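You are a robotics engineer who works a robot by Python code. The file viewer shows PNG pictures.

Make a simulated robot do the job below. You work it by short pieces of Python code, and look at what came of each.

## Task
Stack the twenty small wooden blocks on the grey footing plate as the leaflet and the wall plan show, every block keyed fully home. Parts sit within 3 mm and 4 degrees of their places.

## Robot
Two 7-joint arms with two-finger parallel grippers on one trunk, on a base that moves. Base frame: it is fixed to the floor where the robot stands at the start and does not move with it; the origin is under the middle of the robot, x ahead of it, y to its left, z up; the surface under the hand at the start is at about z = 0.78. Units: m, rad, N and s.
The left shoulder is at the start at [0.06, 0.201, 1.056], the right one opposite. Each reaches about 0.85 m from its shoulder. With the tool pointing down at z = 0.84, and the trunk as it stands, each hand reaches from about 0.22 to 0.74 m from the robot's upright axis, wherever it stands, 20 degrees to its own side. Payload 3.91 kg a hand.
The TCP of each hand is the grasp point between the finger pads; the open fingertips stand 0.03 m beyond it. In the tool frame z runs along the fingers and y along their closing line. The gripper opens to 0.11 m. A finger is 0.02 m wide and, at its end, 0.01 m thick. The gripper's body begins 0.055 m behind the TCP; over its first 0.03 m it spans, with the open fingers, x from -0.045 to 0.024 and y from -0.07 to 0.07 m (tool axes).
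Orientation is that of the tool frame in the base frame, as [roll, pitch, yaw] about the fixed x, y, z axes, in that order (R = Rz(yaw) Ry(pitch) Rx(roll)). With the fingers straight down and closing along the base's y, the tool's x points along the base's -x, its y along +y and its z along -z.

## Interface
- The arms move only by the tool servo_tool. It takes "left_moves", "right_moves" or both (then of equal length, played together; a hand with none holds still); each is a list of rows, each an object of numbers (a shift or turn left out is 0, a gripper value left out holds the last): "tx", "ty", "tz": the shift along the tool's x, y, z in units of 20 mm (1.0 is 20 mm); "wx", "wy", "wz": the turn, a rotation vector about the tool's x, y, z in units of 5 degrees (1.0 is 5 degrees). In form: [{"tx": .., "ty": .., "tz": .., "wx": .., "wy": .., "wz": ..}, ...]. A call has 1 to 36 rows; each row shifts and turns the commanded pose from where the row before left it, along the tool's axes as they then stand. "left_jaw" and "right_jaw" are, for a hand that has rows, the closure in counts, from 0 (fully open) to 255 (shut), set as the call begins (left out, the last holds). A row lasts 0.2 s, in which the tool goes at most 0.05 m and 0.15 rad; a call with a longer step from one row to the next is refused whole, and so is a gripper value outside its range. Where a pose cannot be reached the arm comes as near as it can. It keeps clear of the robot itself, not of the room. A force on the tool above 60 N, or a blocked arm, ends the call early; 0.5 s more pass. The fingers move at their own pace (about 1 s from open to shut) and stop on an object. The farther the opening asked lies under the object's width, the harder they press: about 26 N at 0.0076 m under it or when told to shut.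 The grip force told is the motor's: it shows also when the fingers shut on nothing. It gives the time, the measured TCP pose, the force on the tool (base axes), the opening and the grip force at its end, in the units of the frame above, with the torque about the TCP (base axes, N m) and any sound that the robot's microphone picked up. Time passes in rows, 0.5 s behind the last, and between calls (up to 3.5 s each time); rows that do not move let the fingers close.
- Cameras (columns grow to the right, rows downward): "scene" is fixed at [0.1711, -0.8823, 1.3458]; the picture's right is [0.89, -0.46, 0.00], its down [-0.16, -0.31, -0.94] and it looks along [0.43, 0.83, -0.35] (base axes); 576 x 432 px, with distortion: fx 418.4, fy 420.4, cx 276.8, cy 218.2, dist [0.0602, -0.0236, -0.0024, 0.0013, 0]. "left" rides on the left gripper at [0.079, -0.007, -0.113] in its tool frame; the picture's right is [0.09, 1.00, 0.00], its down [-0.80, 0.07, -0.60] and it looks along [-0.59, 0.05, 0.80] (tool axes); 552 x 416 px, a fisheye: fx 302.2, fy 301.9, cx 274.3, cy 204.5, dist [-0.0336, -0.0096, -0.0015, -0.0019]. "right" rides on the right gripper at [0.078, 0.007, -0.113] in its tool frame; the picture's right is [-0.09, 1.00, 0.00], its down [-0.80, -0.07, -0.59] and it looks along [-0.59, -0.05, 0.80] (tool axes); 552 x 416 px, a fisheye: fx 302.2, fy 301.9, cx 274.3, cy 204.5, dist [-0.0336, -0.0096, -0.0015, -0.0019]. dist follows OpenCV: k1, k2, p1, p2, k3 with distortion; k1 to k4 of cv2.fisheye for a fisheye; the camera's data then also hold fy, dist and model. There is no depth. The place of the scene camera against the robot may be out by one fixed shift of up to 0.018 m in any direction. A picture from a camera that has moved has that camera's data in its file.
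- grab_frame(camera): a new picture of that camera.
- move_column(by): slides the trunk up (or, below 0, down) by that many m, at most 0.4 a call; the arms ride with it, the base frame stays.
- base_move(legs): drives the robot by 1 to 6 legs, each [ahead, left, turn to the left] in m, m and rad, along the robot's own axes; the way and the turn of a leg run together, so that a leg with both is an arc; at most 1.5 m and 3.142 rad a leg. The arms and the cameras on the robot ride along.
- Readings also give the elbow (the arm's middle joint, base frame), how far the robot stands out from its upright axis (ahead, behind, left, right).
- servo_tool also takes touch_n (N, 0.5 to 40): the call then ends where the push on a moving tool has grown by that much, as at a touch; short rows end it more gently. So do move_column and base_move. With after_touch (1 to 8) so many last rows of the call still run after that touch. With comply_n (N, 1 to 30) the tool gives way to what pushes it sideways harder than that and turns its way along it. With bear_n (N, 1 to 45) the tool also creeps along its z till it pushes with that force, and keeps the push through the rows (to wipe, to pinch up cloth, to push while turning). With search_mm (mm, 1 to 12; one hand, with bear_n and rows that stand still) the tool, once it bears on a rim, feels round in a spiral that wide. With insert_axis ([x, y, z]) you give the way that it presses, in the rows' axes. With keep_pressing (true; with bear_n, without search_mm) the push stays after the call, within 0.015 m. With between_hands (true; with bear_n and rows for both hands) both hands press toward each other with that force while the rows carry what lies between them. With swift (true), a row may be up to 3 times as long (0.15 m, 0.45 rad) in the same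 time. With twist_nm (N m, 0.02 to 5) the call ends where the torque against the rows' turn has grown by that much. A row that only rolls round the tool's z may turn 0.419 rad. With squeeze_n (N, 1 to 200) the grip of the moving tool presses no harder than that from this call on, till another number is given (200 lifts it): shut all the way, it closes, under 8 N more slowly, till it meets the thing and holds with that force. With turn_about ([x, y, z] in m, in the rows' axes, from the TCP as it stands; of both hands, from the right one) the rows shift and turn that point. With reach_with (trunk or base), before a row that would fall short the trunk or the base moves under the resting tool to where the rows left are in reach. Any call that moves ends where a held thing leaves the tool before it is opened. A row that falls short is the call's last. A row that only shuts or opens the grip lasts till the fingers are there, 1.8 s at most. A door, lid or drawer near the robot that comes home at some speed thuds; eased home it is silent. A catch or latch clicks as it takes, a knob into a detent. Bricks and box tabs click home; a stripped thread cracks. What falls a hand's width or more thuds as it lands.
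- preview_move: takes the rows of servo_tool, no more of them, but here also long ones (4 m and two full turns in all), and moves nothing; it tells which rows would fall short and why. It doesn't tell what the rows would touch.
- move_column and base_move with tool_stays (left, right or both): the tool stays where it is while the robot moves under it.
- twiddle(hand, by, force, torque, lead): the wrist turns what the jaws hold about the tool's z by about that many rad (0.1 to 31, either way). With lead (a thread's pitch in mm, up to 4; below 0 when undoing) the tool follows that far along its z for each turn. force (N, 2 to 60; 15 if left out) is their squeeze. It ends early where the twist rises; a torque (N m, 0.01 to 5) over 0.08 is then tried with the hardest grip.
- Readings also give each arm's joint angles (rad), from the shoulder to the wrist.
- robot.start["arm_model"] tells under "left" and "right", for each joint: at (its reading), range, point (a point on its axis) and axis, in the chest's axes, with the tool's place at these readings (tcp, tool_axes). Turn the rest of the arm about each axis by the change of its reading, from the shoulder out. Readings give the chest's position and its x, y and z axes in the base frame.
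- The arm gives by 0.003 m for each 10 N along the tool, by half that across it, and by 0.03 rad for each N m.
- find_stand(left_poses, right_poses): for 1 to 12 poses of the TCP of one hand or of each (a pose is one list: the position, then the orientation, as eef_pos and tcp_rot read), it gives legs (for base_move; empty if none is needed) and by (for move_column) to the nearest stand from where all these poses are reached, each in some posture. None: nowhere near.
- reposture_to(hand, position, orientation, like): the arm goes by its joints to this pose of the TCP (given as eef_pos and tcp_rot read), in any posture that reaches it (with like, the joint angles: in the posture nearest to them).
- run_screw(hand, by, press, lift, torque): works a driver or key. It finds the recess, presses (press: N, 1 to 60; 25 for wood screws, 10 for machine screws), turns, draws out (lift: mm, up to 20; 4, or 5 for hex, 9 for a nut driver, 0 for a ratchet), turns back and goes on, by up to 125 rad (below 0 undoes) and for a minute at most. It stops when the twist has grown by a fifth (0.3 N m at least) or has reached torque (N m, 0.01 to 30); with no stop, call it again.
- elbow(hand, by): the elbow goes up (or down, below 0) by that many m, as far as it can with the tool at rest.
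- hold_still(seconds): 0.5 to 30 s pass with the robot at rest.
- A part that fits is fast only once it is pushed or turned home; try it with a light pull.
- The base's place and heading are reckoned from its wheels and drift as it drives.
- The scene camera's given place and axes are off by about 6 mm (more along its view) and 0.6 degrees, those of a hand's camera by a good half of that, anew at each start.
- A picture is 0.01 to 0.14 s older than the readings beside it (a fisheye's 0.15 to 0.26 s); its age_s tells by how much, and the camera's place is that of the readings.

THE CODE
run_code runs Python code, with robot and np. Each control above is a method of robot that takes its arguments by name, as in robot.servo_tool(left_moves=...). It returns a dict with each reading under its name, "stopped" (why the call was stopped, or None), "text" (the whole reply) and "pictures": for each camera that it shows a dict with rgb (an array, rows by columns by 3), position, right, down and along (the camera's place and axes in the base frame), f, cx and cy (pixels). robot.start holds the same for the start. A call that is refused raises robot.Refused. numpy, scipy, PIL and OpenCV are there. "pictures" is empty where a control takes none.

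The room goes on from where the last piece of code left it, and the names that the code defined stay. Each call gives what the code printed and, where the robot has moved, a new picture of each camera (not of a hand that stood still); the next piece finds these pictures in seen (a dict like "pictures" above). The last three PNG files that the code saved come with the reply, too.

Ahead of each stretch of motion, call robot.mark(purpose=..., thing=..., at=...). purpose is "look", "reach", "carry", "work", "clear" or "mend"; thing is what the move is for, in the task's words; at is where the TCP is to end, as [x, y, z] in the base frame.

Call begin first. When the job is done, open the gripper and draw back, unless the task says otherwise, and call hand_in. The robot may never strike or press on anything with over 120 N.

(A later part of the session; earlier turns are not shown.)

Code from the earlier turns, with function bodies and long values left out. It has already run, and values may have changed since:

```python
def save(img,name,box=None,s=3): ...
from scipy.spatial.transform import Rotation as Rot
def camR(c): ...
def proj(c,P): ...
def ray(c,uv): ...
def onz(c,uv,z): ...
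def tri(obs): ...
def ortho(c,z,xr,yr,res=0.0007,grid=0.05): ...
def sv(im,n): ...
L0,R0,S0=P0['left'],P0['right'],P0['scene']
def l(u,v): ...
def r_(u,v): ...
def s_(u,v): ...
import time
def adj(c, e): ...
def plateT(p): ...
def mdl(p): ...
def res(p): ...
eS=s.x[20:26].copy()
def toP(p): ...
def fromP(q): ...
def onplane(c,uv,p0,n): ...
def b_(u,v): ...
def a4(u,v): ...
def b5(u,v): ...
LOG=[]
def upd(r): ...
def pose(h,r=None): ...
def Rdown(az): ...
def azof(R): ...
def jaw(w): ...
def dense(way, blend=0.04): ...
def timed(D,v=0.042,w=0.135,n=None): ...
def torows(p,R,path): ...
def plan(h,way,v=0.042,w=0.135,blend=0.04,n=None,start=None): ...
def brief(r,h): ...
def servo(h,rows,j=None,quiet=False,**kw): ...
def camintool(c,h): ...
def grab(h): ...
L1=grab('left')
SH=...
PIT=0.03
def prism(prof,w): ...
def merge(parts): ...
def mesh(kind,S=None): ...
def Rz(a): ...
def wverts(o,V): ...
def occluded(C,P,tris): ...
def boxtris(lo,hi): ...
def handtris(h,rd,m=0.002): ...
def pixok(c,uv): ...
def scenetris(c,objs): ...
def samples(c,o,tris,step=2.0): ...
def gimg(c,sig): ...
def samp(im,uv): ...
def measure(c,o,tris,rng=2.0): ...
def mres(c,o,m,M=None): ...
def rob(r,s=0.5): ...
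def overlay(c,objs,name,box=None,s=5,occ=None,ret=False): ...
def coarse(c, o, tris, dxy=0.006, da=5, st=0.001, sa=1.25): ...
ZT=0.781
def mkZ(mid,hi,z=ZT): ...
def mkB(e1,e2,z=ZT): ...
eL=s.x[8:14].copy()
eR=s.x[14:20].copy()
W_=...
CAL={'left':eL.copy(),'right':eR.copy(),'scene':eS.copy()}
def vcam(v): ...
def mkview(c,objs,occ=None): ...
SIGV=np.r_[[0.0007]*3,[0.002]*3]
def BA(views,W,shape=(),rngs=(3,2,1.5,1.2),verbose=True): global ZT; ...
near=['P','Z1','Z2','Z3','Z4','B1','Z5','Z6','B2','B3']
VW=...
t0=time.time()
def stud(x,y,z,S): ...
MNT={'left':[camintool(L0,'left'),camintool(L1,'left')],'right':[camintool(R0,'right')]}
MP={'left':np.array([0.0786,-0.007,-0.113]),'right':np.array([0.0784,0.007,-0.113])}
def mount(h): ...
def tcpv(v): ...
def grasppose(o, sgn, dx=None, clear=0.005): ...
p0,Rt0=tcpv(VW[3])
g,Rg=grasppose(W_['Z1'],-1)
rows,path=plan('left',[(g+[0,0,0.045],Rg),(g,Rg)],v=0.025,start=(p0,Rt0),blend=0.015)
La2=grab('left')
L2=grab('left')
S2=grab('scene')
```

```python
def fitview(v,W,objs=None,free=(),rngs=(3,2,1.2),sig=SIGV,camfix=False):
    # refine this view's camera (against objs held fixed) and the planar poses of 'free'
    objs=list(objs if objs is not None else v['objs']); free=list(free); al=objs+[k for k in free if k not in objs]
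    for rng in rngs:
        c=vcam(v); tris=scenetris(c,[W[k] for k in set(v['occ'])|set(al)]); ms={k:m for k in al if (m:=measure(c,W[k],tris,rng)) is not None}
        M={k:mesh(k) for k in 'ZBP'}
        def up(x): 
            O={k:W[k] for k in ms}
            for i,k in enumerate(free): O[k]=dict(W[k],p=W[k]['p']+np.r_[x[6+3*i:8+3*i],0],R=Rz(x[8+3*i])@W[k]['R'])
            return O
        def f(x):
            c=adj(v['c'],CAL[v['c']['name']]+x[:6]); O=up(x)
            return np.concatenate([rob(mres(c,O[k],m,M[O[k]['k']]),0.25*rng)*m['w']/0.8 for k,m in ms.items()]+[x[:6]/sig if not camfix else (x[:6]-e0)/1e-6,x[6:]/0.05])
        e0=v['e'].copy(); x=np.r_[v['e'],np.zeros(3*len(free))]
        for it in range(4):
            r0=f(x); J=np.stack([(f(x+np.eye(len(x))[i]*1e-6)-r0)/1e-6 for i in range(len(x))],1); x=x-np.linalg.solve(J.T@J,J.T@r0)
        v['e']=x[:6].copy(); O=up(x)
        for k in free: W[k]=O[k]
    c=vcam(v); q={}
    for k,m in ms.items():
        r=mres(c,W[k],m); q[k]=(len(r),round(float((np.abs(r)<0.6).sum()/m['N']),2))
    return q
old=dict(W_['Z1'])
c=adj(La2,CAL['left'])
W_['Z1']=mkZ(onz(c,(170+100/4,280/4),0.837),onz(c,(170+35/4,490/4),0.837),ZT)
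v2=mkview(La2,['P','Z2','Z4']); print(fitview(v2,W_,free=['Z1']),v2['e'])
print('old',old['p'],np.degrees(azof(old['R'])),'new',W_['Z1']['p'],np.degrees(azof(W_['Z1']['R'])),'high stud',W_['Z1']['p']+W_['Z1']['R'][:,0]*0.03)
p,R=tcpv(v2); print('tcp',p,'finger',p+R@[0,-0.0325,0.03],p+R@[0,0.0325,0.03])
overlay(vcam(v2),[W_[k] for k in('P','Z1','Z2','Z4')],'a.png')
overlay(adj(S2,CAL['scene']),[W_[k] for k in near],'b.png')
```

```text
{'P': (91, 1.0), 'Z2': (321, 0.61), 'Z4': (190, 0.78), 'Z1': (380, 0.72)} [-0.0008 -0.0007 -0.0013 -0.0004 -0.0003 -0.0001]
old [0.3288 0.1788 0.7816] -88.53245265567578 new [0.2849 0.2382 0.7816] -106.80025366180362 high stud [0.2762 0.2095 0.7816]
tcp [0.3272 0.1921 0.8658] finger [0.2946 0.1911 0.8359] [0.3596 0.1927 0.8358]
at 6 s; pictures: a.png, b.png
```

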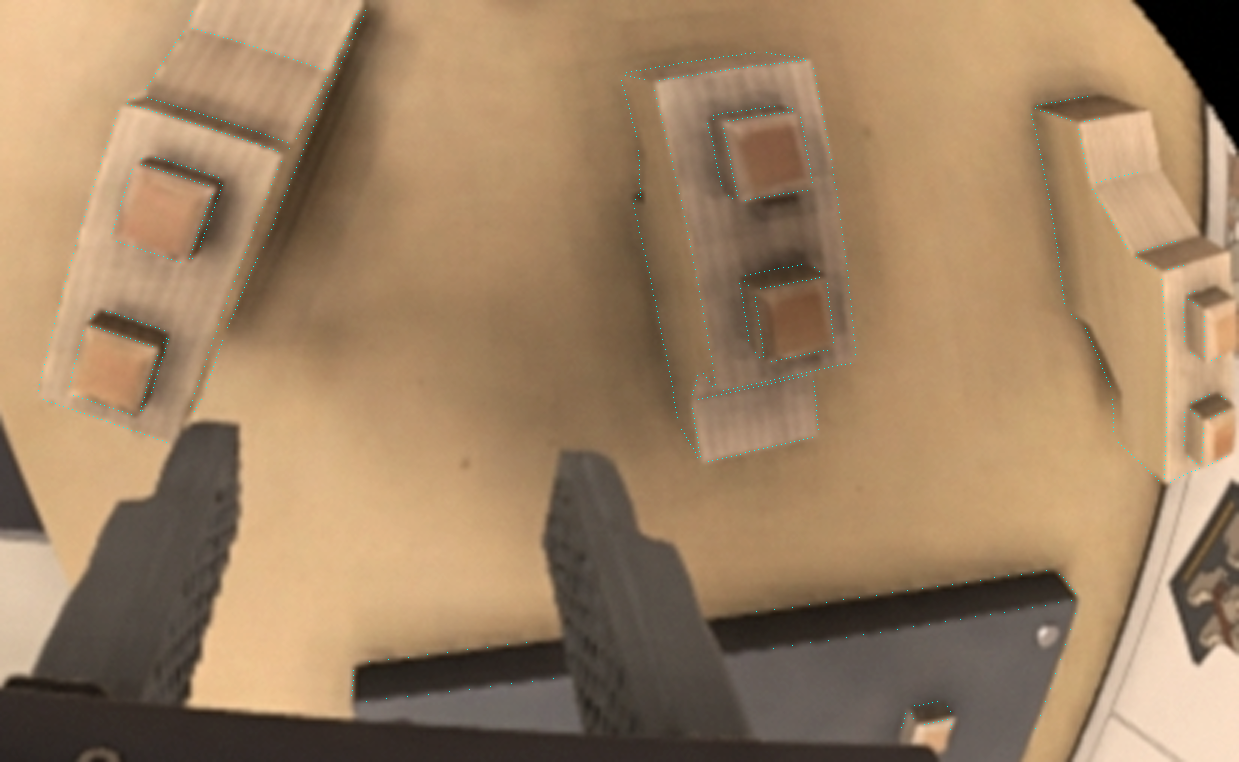

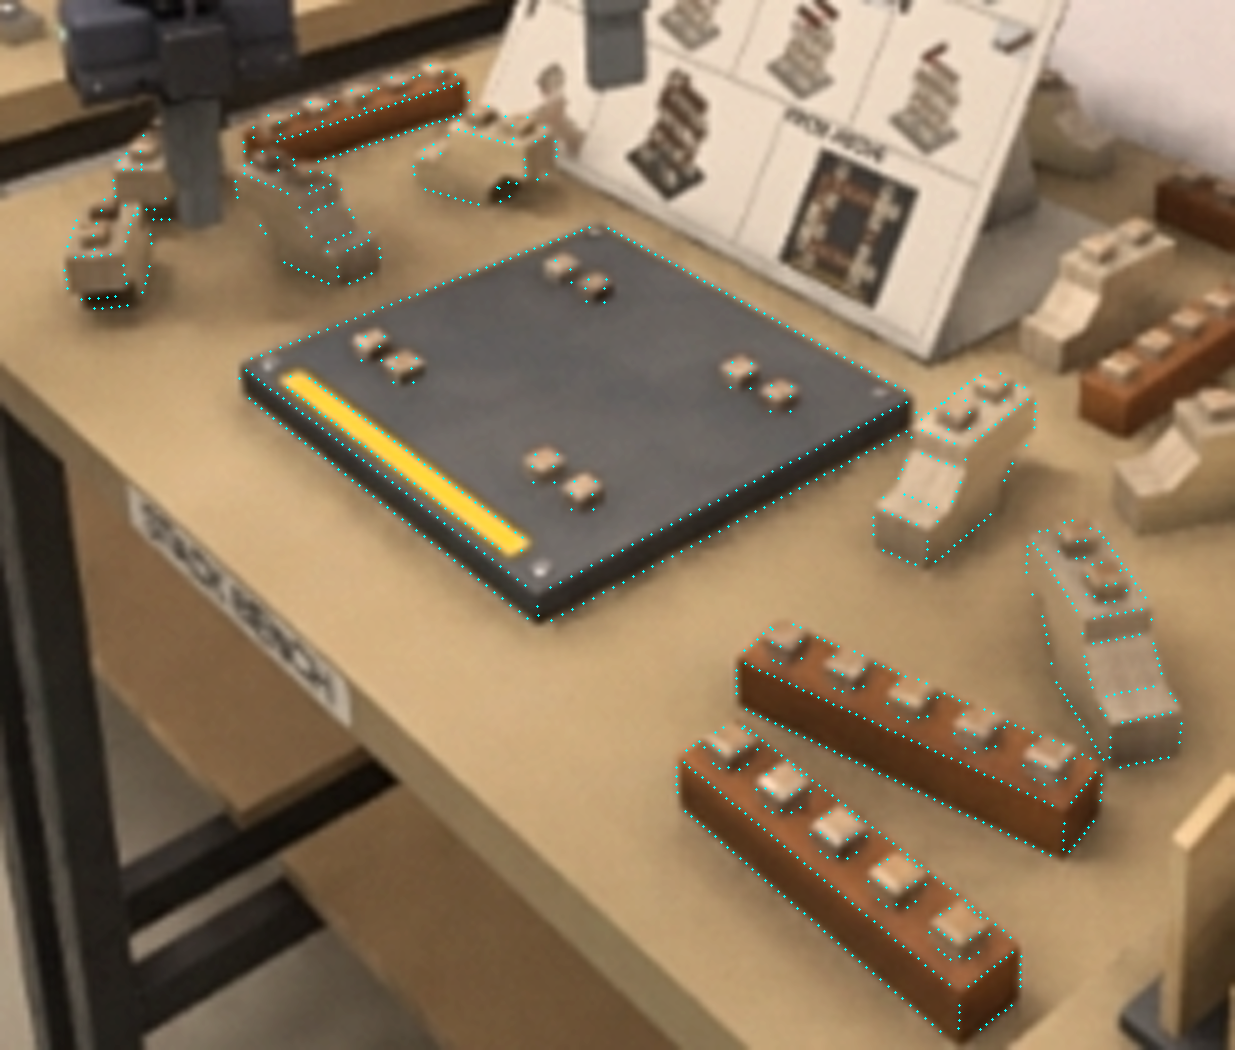

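```python
g,Rg=grasppose(W_['Z1'],-1)
p,R=pose('left'); hov=g+[0,0,0.066]
rows,path=plan('left',[(p+[-0.004,0.005,0.022],R),(hov,Rg)],v=0.03,blend=0.02)
robot.mark(purpose='mend',thing='stepped block 1 (moved away from the fingers)',at=hov.tolist())
r=servo('left',rows,jaw(0.056))
L3=grab('left'); v3=mkview(L3,['P','Z2','Z4'],near); b=W_['Z1']['p'].copy()
print(fitview(v3,W_,free=['Z1']),v3['e'],W_['Z1']['p']-b)
overlay(vcam(v3),[W_[k] for k in('P','Z1','Z2','Z3','Z4')],'a.png')
```

```text
left t 7.9 stop: None pos [0.2894, 0.2508, 0.8805] rot [3.138, 0.003, 1.282] F [0.0, 0.2, 0.6] M [-0.04, 0.01, -0.02] w 0.0556 g 0.0
   | left joints allow a turn about the tool's z of: [1.745, -6.283]
   | stops so far: 1, the hardest at 99 N
{'P': (104, 0.92), 'Z2': (279, 0.68), 'Z4': (143, 0.68), 'Z1': (316, 0.69)} [ 0.0006  0.0014 -0.0018 -0.0014  0.0019 -0.0016] [0.0003 0.0003 0.    ]
at 8 s; pictures: scene, left, a.png
```

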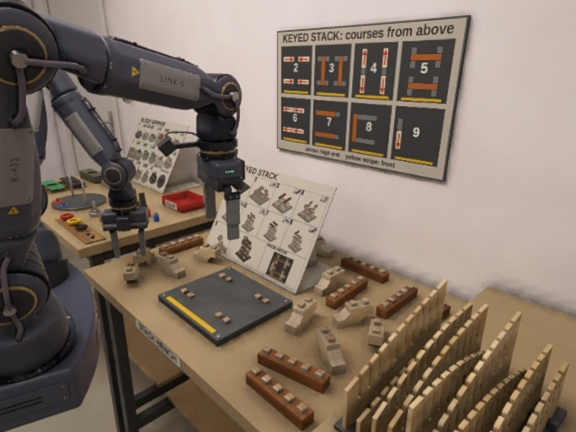

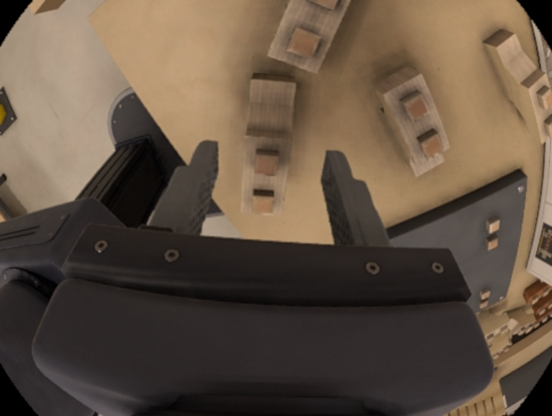

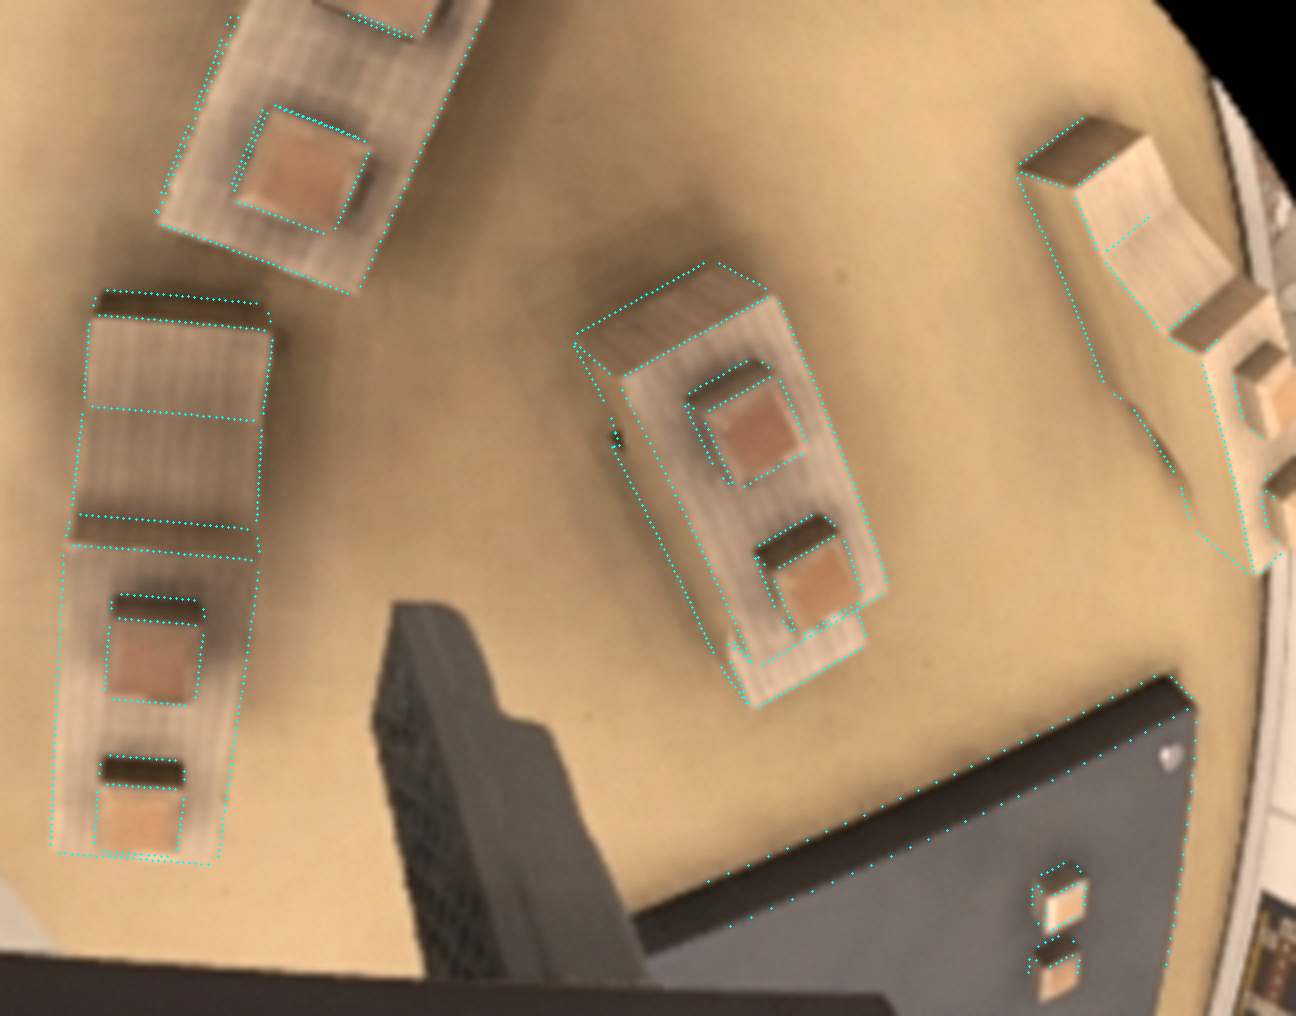

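```python
VW+=[v2,v3]; v2['objs']=['P','Z2','Z4']
p0,Rt0=tcpv(v3); g,Rg=grasppose(W_['Z1'],-1)
rows,path=plan('left',[(g+[0,0,0.05],Rg),(g,Rg)],v=0.012,start=(p0,Rt0),blend=0.008)
robot.mark(purpose='reach',thing='stepped block 1 (course 2, front left)',at=g.tolist())
r=servo('left',rows,touch_n=8)
if r['stopped'] is None:
    L4a=grab('left')
    r=servo('left',[{}],255)
L4=grab('left')
save(L4,'a.png',(170,0,400,260),4)
```

```text
left t 11.1 stop: None pos [0.2881, 0.2512, 0.8179] rot [-3.138, -0.004, 1.266] F [-0.2, 0.5, 0.0] M [0.01, -0.01, 0.01] w 0.0556 g 0.1
   | left joints allow a turn about the tool's z of: [2.094, -6.283]
   | stops so far: 1, the hardest at 99 N
left t 12.2 stop: None pos [0.2868, 0.2511, 0.8157] rot [-3.137, 0.0, 1.266] F [-0.1, -1.0, 2.2] M [0.0, -0.04, -0.06] w 0.029 g 25.6
   | left joints allow a turn about the tool's z of: [2.094, -6.283]
   | stops so far: 1, the hardest at 99 N
at 12 s; pictures: scene, left, a.png
```

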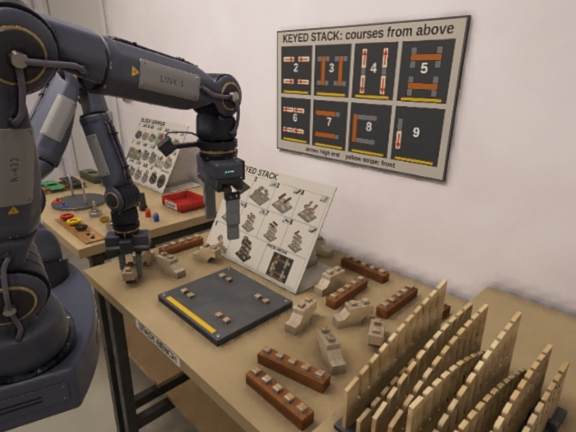

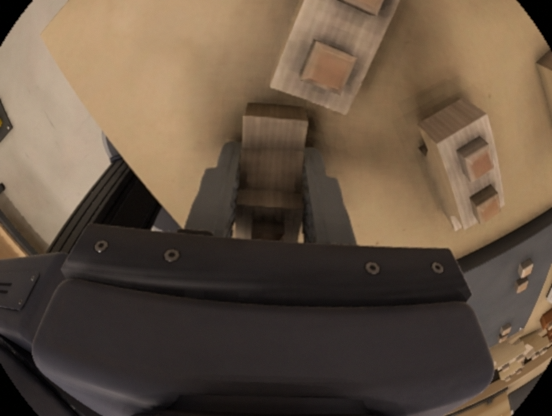

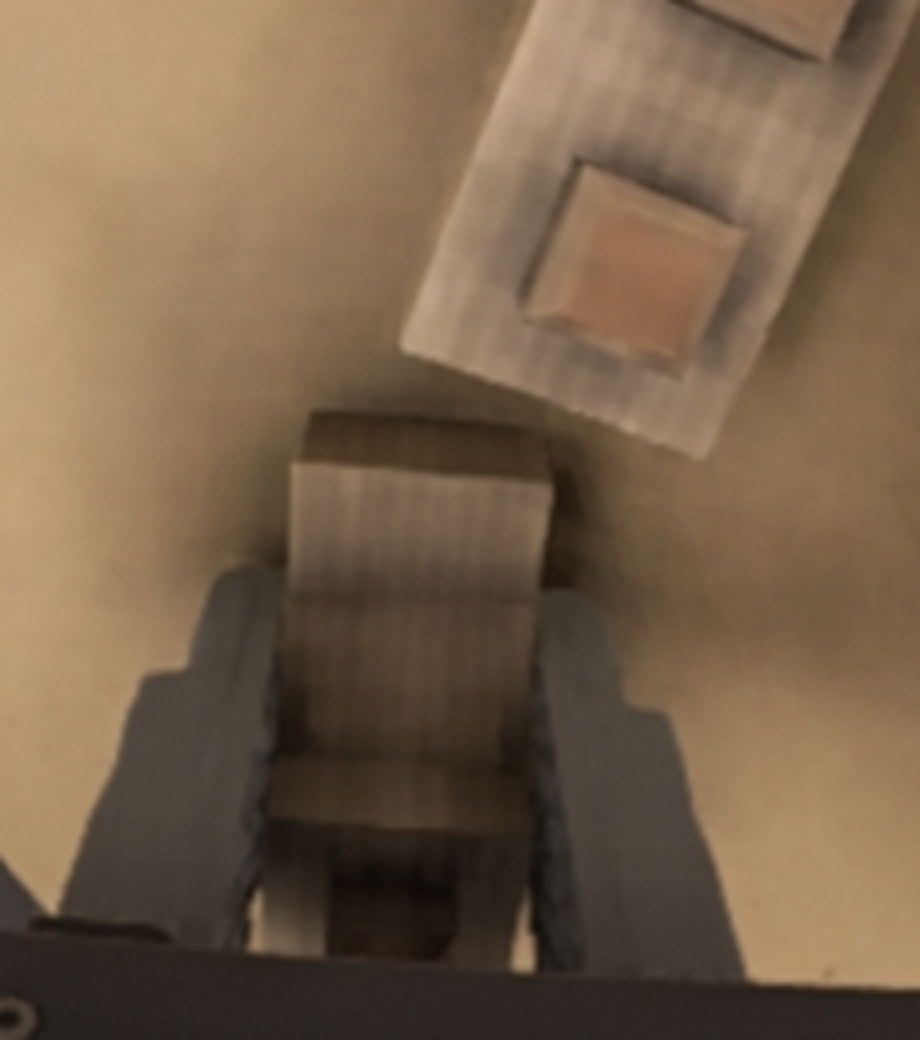

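```python
def stud(x,y,z,S):
    sq=[(-1,-1),(1,-1),(1,1),(-1,1)]; V=[]
    for w,h in((S['sw'],0),(S['sw'],S['sh']),(S['sw']-S['sc'],S['sh']+S['st'])): V+=[(x+a*w,y+b*w,z+h) for a,b in sq]
    E=[];T=[];W=[]
    for i in range(4):
        j=(i+1)%4; E+=[(i,j),(4+i,4+j),(8+i,8+j),(i,4+i)]; W+=[1,0.8,0.3,0.7]
        T+=[(i,j,4+j),(i,4+j,4+i),(4+i,4+j,8+j),(4+i,8+j,8+i)]
    return V,E,T+[(8,9,10),(8,10,11)],W
SH.update(sc=0.002,st=0.0015,sh=0.0075)
W_['Z1o']=old
for v in VW[:4]:
    v['objs']=['Z1o' if k=='Z1' else k for k in v['objs']]; v['occ']=['Z1o' if k=='Z1' else k for k in v['occ']]
v2['objs']=['P','Z1','Z2','Z4'];v2['occ']=near; v3['objs']=['P','Z1','Z2','Z3','Z4']
v4a=mkview(L4a,['P','Z1','Z2','Z3'],near); print(fitview(v4a,W_,rngs=(5,3,2))); VW.append(v4a)
for c in(La2,L3,L4a,L4): MNT['left'].append(camintool(c,'left'))
print(np.array([m[0] for m in MNT['left']]))
BA(VW,W_,('pu','pv','pt','a','w','H','b','c','h1','h2','sw','sh','sc','st','bl','bh'),(2,1.5,1.2))
overlay(vcam(v4a),[W_[k] for k in('Z1','Z2','Z3')],'a.png')
overlay(vcam(VW[3]),[W_[k] for k in('Z2','Z4')],'b.png',s=7)
```

```text
{'P': (22, 1.0), 'Z1': (283, 0.6), 'Z2': (399, 0.57), 'Z3': (299, 0.61)}
[[ 0.0774 -0.0066 -0.1136]
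 [ 0.0791 -0.0083 -0.1123]
 [ 0.0792 -0.0072 -0.1118]
 [ 0.0777 -0.0072 -0.1118]
 [ 0.0789 -0.009  -0.1114]
 [ 0.0787 -0.0077 -0.1139]]
2 cost 1174.1299538303122 8254
1.5 cost 644.6964335063799 8086
1.2 cost 492.39020634584284 7853
ZT 0.7820059055047467 0.001514063006855825
{'pu': np.float64(129.89), 'pv': np.float64(114.46), 'pt': np.float64(16.3), 'a': np.float64(44.58), 'w': np.float64(14.66), 'H': np.float64(47.02), 'b': np.float64(14.6), 'c': np.float64(28.56), 'h1': np.float64(12.21), 'h2': np.float64(20.91), 'sw': np.float64(6.95), 'sh': np.float64(8.22), 'sc': np.float64(2.06), 'st': np.float64(2.29), 'bl': np.float64(74.63), 'bh': np.float64(22.35)}
left [ 0.0039  0.0023 -0.0009 -0.0053 -0.0048 -0.0018] [0.0006 0.001  0.0012 0.0013 0.0018 0.0021]
right [ 0.0007 -0.0003  0.0009 -0.0023 -0.0001 -0.0036] [0.0011 0.0014 0.0014 0.0025 0.0024 0.0024]
scene [-0.0073 -0.0063  0.0062  0.0077 -0.0021 -0.0003] [0.0028 0.0024 0.002  0.0017 0.0024 0.0017]
left [ 0.0001 -0.0001  0.0005 -0.0007 -0.0015 -0.0006]
right [ 0.0001 -0.      0.0001 -0.0006 -0.     -0.0009]
scene [-0. -0.  0.  0. -0. -0.]
left [ 0.0001 -0.0001  0.0012 -0.0002 -0.0003  0.0007]
left [-0.0009 -0.0009 -0.0005 -0.0001 -0.0007  0.0006]
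left [ 0.0005  0.0014 -0.0013 -0.0013  0.0013 -0.0021]
left [ 0.0007 -0.0001 -0.      0.001  -0.0001  0.0009]
at 12 s; pictures: a.png, b.png
```

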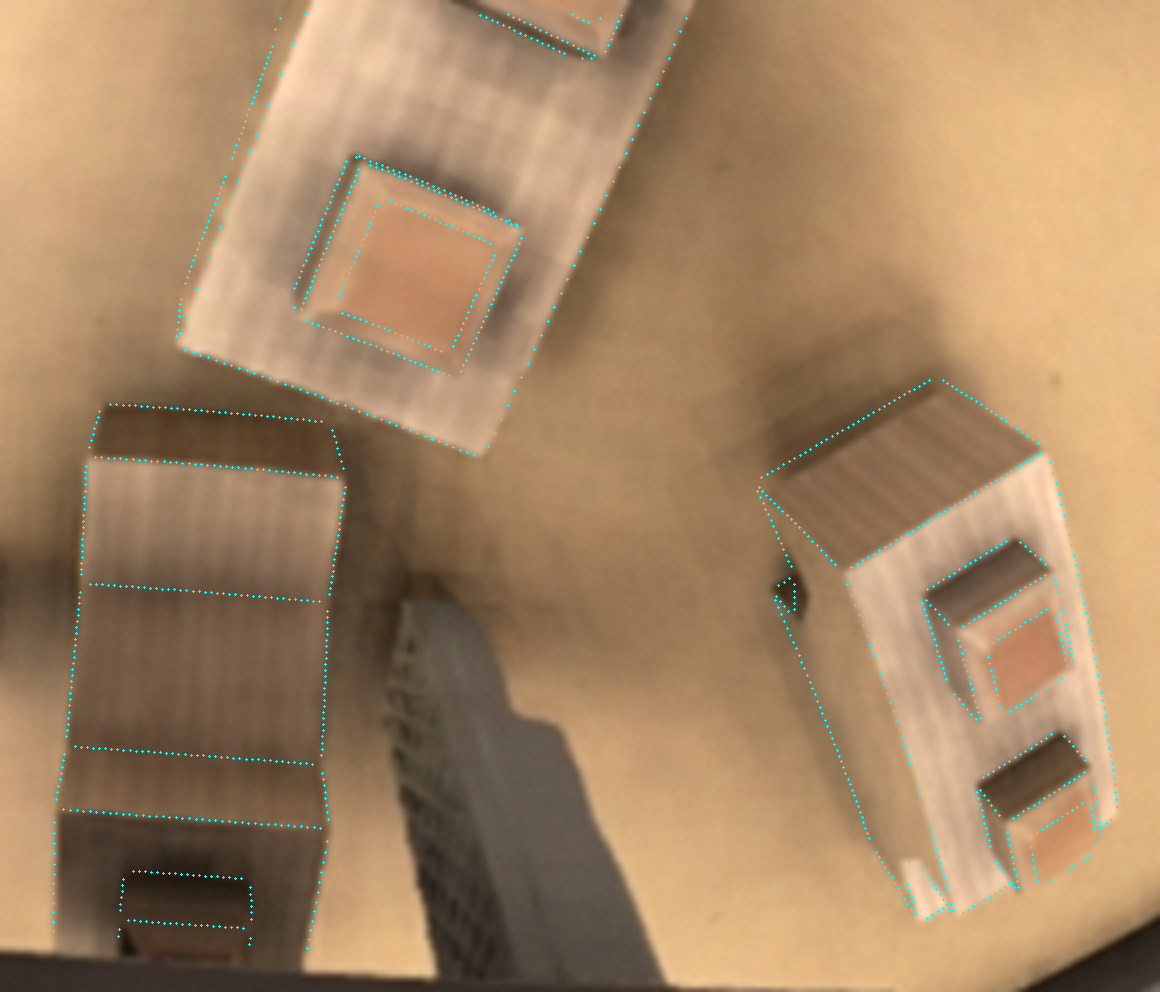

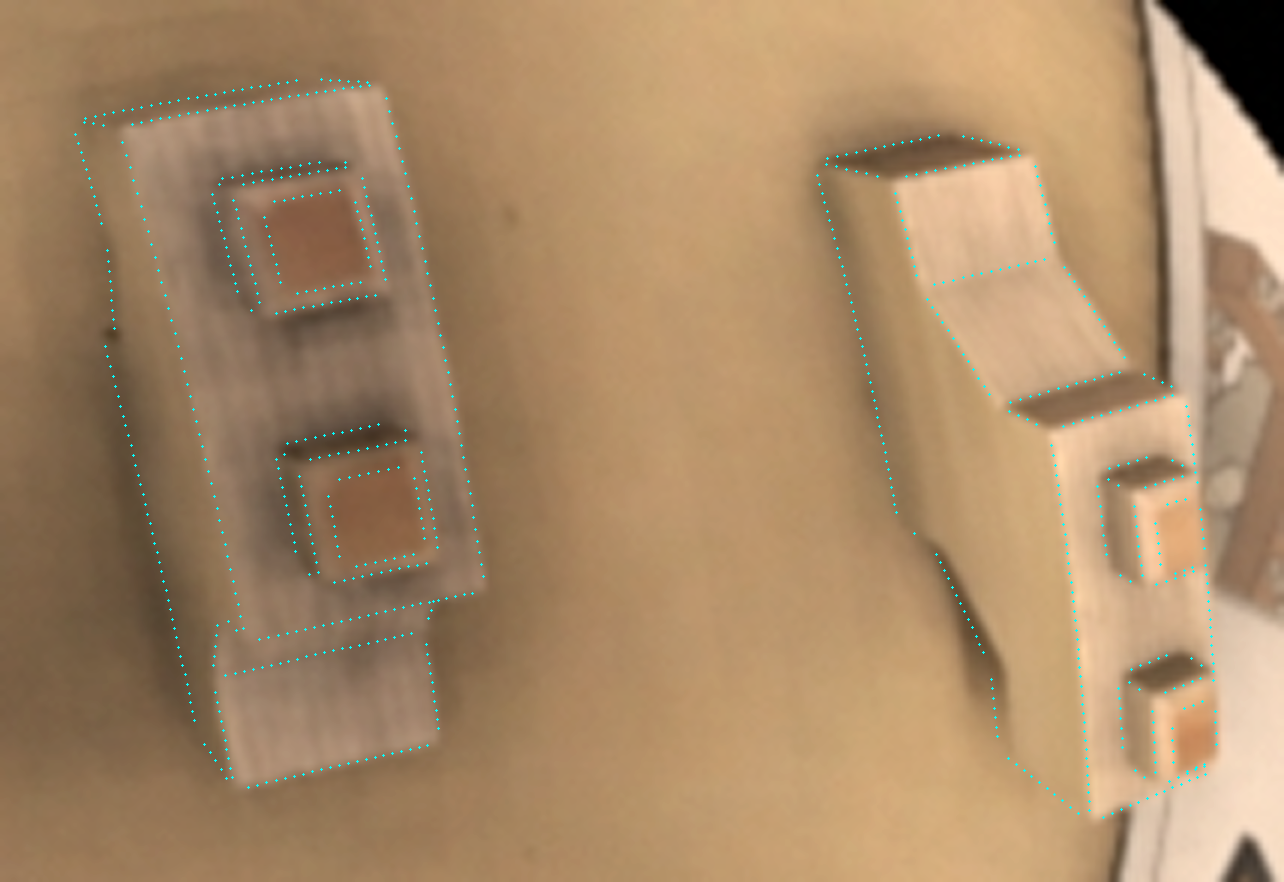

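```python
SH.update(b2=SH['b'],h4=SH['h1'],c2=SH['c'],h3=SH['H']-SH['h2'])
del W_['Z1o']; VWold=VW; 
HELD={}
def others(*ex): return [k for k in W_ if k not in ex and k not in [x[0] for x in HELD.values()]]
def vis(c,ks,nmin=25):
    ca=adj(c,CAL[c['name']]); tris=scenetris(ca,[W_[k] for k in W_]); return [k for k in ks if len(samples(ca,W_[k],tris)[0])>=nmin]
def sethold(h,name,v):
    p,R=tcpv(v); o=W_[name]; HELD[h]=(name,R.T@(o['p']-p),R.T@o['R'])
    print('in hand',name,HELD[h][1]*1000,np.degrees((Rot.from_matrix(HELD[h][2])*Rot.from_matrix(np.round(HELD[h][2])).inv()).as_rotvec()))
def heldobj(h,p,R):
    n,hp,hR=HELD[h]; return dict(W_[n],p=p+R@hp,R=R@hR)
def tcpfor(h,o):
    n,hp,hR=HELD[h]; R=o['R']@hR.T; return o['p']-R@hp,R
def level(n):
    return sum((SH['H'] if i%2==0 else SH['bh']) for i in range(2,n))
def slot(course,i,j,ang):
    P=W_['P']; return dict(k='Z' if course in(2,4,6,9) else 'B',p=P['p']+P['R']@np.array([i*PIT,j*PIT,LEV[course]]),R=P['R']@Rz(np.radians(ang)))
def setlev():
    global LEV
    H,B=SH['H'],SH['bh']; LEV={2:0,3:H,4:H+B,5:2*H+B,6:2*H+2*B,7:3*H+2*B,8:3*H+3*B,9:3*H+4*B}
setlev()
def fitheld(h,v,rngs=(3,2,1.2),sig=np.r_[0.002,0.0006,0.001,0.004,0.012,0.004]):
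    name,hp,hR=HELD[h]; p,R=tcpv(v); c=vcam(v); x=np.zeros(6); M=mesh(W_[name]['k'])
    def ob(x): return dict(W_[name],p=p+R@(hp+x[:3]),R=R@Rot.from_rotvec(x[3:]).as_matrix()@hR)
    for rng in rngs:
        o=ob(x); m=measure(c,o,scenetris(c,[o]),rng)
        f=lambda x:np.r_[rob(mres(c,ob(x),m,M),0.25*rng)*m['w']/0.8,x/sig]
        for it in range(4):
            r0=f(x); J=np.stack([(f(x+np.eye(6)[i]*1e-6)-r0)/1e-6 for i in range(6)],1); x=x-np.linalg.solve(J.T@J,J.T@r0)
    r=mres(c,ob(x),m,M); HELD[h]=(name,hp+x[:3],Rot.from_rotvec(x[3:]).as_matrix()@hR); W_[name]=ob(x)
    print('held shift mm',x[:3]*1000,'deg',np.degrees(x[3:]),'fit',len(r),round((np.abs(r)<0.6).sum()/m['N'],2))
    return x
v4=mkview(L4,vis(L4,others('Z1')),list(W_)); print(fitview(v4,W_,free=['Z1'],rngs=(5,3,2,1.2)),v4['e'])
sethold('left','Z1',v4)
tg=slot(2,-2,-2,0); gp,gR=tcpfor('left',tg); hov=gp+[0,0,0.019]
p0,R0_=tcpv(v4); print(p0,gp,np.degrees(azof(gR)))
rows,path=plan('left',[(p0+[0,-0.004,0.065],R0_),(hov+[0,0,0.035],gR),(hov,gR)],start=(p0,R0_),blend=0.035)
print(len(rows),robot.preview_move(left_moves=rows)['text'])
robot.mark(purpose='carry',thing='stepped block 1 to course 2, front left',at=hov.tolist())
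r=servo('left',rows)
L5=grab('left')
W_['Z1']=heldobj('left',*pose('left'))
v5=mkview(L5,vis(L5,others()),list(W_)); print(fitview(v5,W_,rngs=(5,3,2,1.2)),v5['e'])
fitheld('left',v5)
print('err in plate axes mm',W_['P']['R'].T@(W_['Z1']['p']-tg['p'])*1000,np.degrees(Rot.from_matrix(tg['R'].T@W_['Z1']['R']).as_rotvec()))
overlay(vcam(v5),list(W_.values()),'a.png',box=(100,0,552,250))
```

```text
{'Z2': (388, 0.8), 'Z3': (304, 0.74), 'Z1': (191, 0.7)} [ 0.0004 -0.0008 -0.0002  0.001   0.0006 -0.    ]
in hand Z1 [-14.1888   1.2671  34.2142] [-0.3395  0.0104 -0.2852]
[0.2866 0.252  0.8162] [0.3914 0.0628 0.8325] 105.64946988522756
10 every row is in reach
left t 14.8 stop: None pos [0.3927, 0.0621, 0.8526] rot [3.138, -0.002, 1.843] F [-0.2, 0.4, -0.2] M [0.04, 0.01, 0.03] w 0.029 g 26.5
   | left joints allow a turn about the tool's z of: [2.967, -4.887]
   | stops so far: 1, the hardest at 99 N
{'P': (257, 0.82)} [-0.0011 -0.0005 -0.0008  0.0004 -0.001   0.0008]
held shift mm [ 0.3488 -0.0466 -0.3515] deg [ 0.0378  0.2357 -0.0042] fit 194 0.71
err in plate axes mm [ 0.1618  0.5799 19.5085] [ 0.3578  0.4283 -0.2623]
at 15 s; pictures: scene, left, a.png
```

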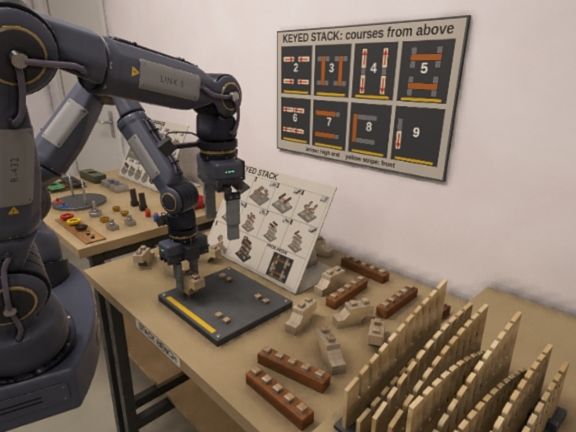

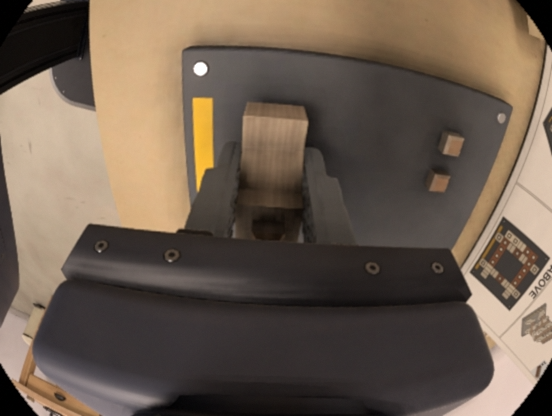

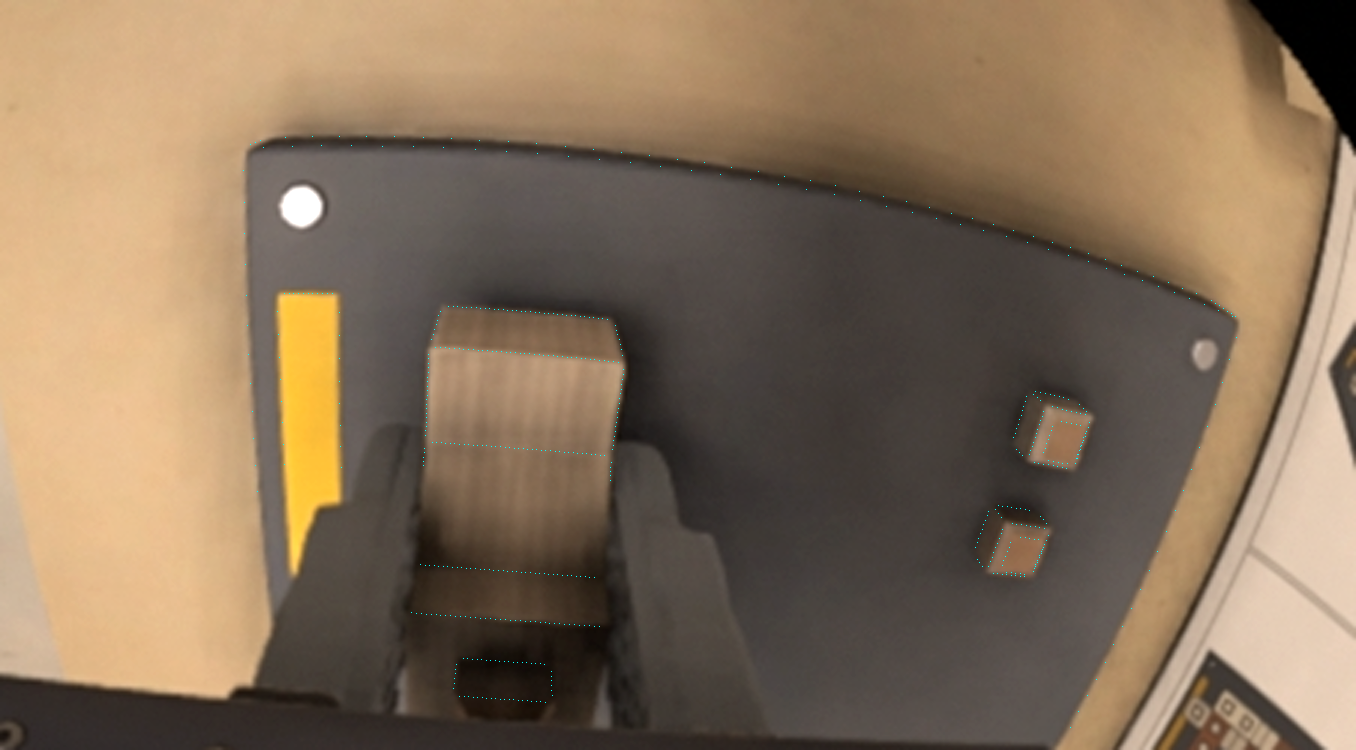

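```python
p0,R0_=tcpv(v5); gp,gR=tcpfor('left',tg)
path=[(gp+[0,0,z],gR) for z in(0.016,0.0125,0.009,0.006,0.003,0.0,-0.002,-0.004,-0.006)]
rows=torows(p0,R0_,path)
robot.mark(purpose='work',thing='press stepped block 1 home',at=gp.tolist())
r=servo('left',rows,touch_n=12)
def check(h,tg,show=None):
    c=grab(h); n=HELD[h][0]; W_[n]=heldobj(h,*pose(h))
    v=mkview(c,vis(c,others()),list(W_)); print(fitview(v,W_,rngs=(5,3,2,1.2)),v['e'])
    fitheld(h,v)
    print('err in plate axes mm',W_['P']['R'].T@(W_[n]['p']-tg['p'])*1000,np.degrees(Rot.from_matrix(tg['R'].T@W_[n]['R']).as_rotvec()))
    if show: overlay(vcam(v),list(W_.values()),show,box=(0,0,552,250))
    return v
v6=check('left',tg,'a.png')
```

```text
left t 17.0 stop: stopped in row 8 (left hand): the force on the tool changed by as much as was asked; the commanded pose now lies on the row's line, as far along as the tool got pos [0.3921, 0.0616, 0.8341] rot [3.141, -0.003, 1.846] F [1.5, 2.5, -0.5] M [0.08, -0.03, -0.05] w 0.029 g 25.6
   | left joints allow a turn about the tool's z of: [3.142, -4.887]
   | stops so far: 1, the hardest at 99 N
   | stopped in row 8 (left hand): the force on the tool changed by as much as was asked; the commanded pose now lies on the row's line, as far along as the tool got
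{'P': (245, 0.81)} [-0.0006 -0.      0.     -0.0003 -0.0001  0.0007]
held shift mm [-0.0014  0.0204 -0.2469] deg [ 0.0235 -0.0801  0.0143] fit 185 0.66
err in plate axes mm [-0.2281  0.2074  2.076 ] [0.1734 0.1809 0.1578]
at 17 s; pictures: scene, left, a.png
```

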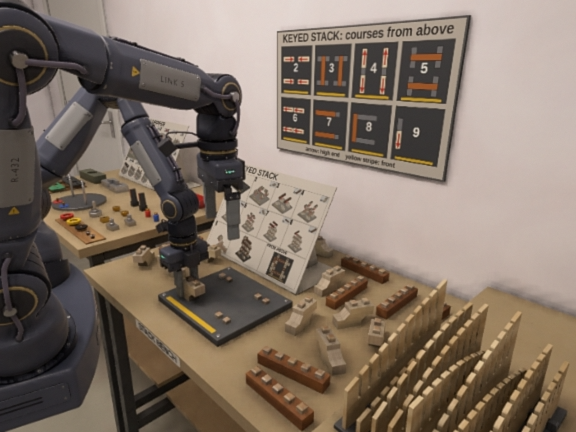

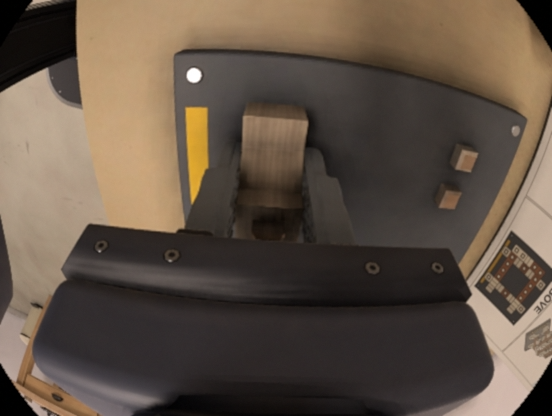

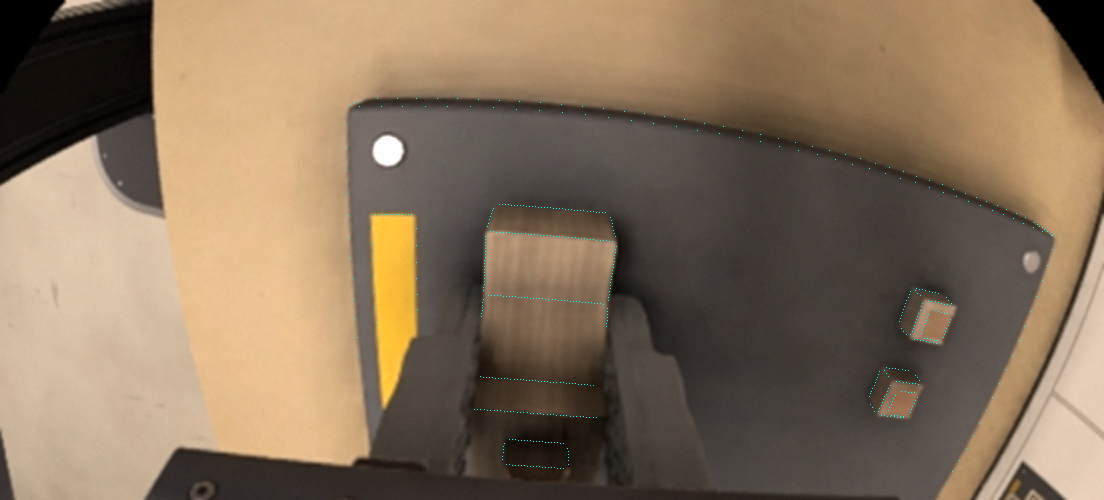

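```python
r=servo('left',[{}]*6,bear_n=25)
print(r.get('left_mean force'))
v6=check('left',tg,'a.png')
```

```text
left t 18.5 stop: None pos [0.3925, 0.0608, 0.8281] rot [-3.141, 0.007, 1.852] F [0.8, 2.8, 18.6] M [0.02, -0.04, 0.02] w 0.0291 g 26.0
   | left joints allow a turn about the tool's z of: [3.142, -4.887]
   | stops so far: 1, the hardest at 99 N
[0.96, 4.74, 16.48]
{'P': (254, 0.83)} [-0.002  -0.001  -0.0007  0.0009 -0.0021 -0.0001]
held shift mm [ 1.4085  0.007  -4.2408] deg [0.0228 1.1533 0.012 ] fit 191 0.49
err in plate axes mm [-0.1675  0.339   0.2067] [0.0764 1.0022 0.1878]
at 19 s; pictures: scene, left, a.png
```

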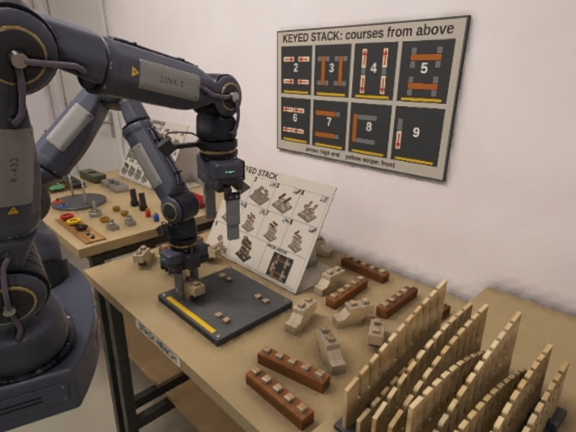

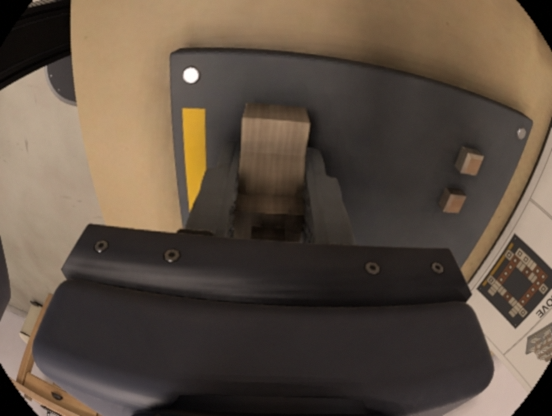

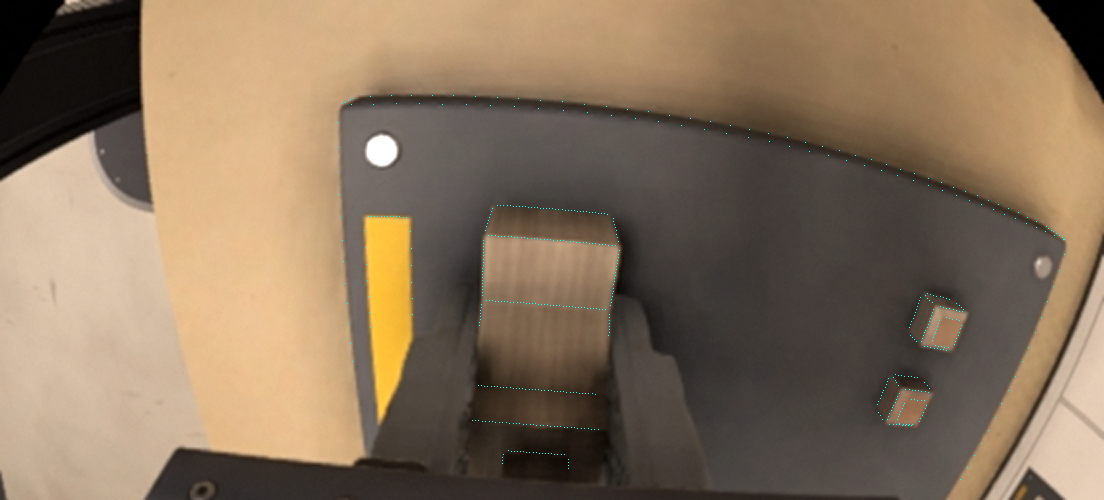

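```python
print(r['text'])
for i in range(2): fitheld('left',v6,sig=np.r_[0.004,0.001,0.005,0.01,0.04,0.01])
print('err',W_['P']['R'].T@(W_['Z1']['p']-tg['p'])*1000,np.degrees(Rot.from_matrix(tg['R'].T@W_['Z1']['R']).as_rotvec()),HELD['left'][1])
overlay(vcam(v6),[tg,W_['P']],'a.png',box=(200,80,350,250),s=7)
S3=grab('scene'); vs=mkview(S3,['P'],list(W_)); overlay(vcam(vs),[tg,W_['P']],'b.png',box=(150,255,250,335),s=12)
```

```text
t: 18.5
left_eef_pos: [0.3925, 0.0608, 0.8281]
left_tcp_rot: [-3.141, 0.007, 1.852]
left_wrist_force: [0.8, 2.8, 18.6]
left_mean force: [0.96, 4.74, 16.48]
left_moment: [0.02, -0.04, 0.02]
left_grip_width: 0.0291
left_gripper_force: 26.0
left_joint angles: [-0.335, 0.836, 0.024, 1.97, -0.677, 0.56, -0.321]
left_elbow: [0.2993, 0.2035, 1.2967]
right_eef_pos: [0.4081, -0.1812, 1.0959]
right_tcp_rot: [3.141, -0.001, 3.141]
right_wrist_force: [0.4, -0.7, -0.5]
right_mean force: [0.07, -0.05, -0.15]
right_moment: [0.03, 0.03, -0.02]
right_grip_width: 0.1098
right_gripper_force: 0.0
right_joint angles: [-0.157, 0.208, 0.157, 1.721, -0.374, 1.346, 0.421]
right_elbow: [0.1265, -0.3036, 1.3732]
left joints allow a turn about the tool's z of: [3.142, -4.887]
trunk travel left (down, up): [-0.5, 0.09]
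robot x, y, heading: [-0.0035, -0.0033, 0.001]
stands out: [0.457, 0.287, 0.291, 0.376]
chest position: [-0.0, -0.001, 1.0557]
chest axes: [[1.0, -0.0001, -0.001], [0.0001, 1.0, 0.0002], [0.001, -0.0002, 1.0]]
stops so far: 1, the hardest at 99 N
held shift mm [-0.0936 -0.1341 -1.9547] deg [ 0.201  -1.2803  0.1241] fit 205 0.69
held shift mm [-0.1081 -0.1231 -0.263 ] deg [ 0.1696 -0.3186  0.1056] fit 205 0.73
err [0.0216 0.0886 2.4263] [-0.2963 -0.5965 -0.0398] [-0.0126  0.001   0.0272]
at 19 s; pictures: a.png, b.png
```

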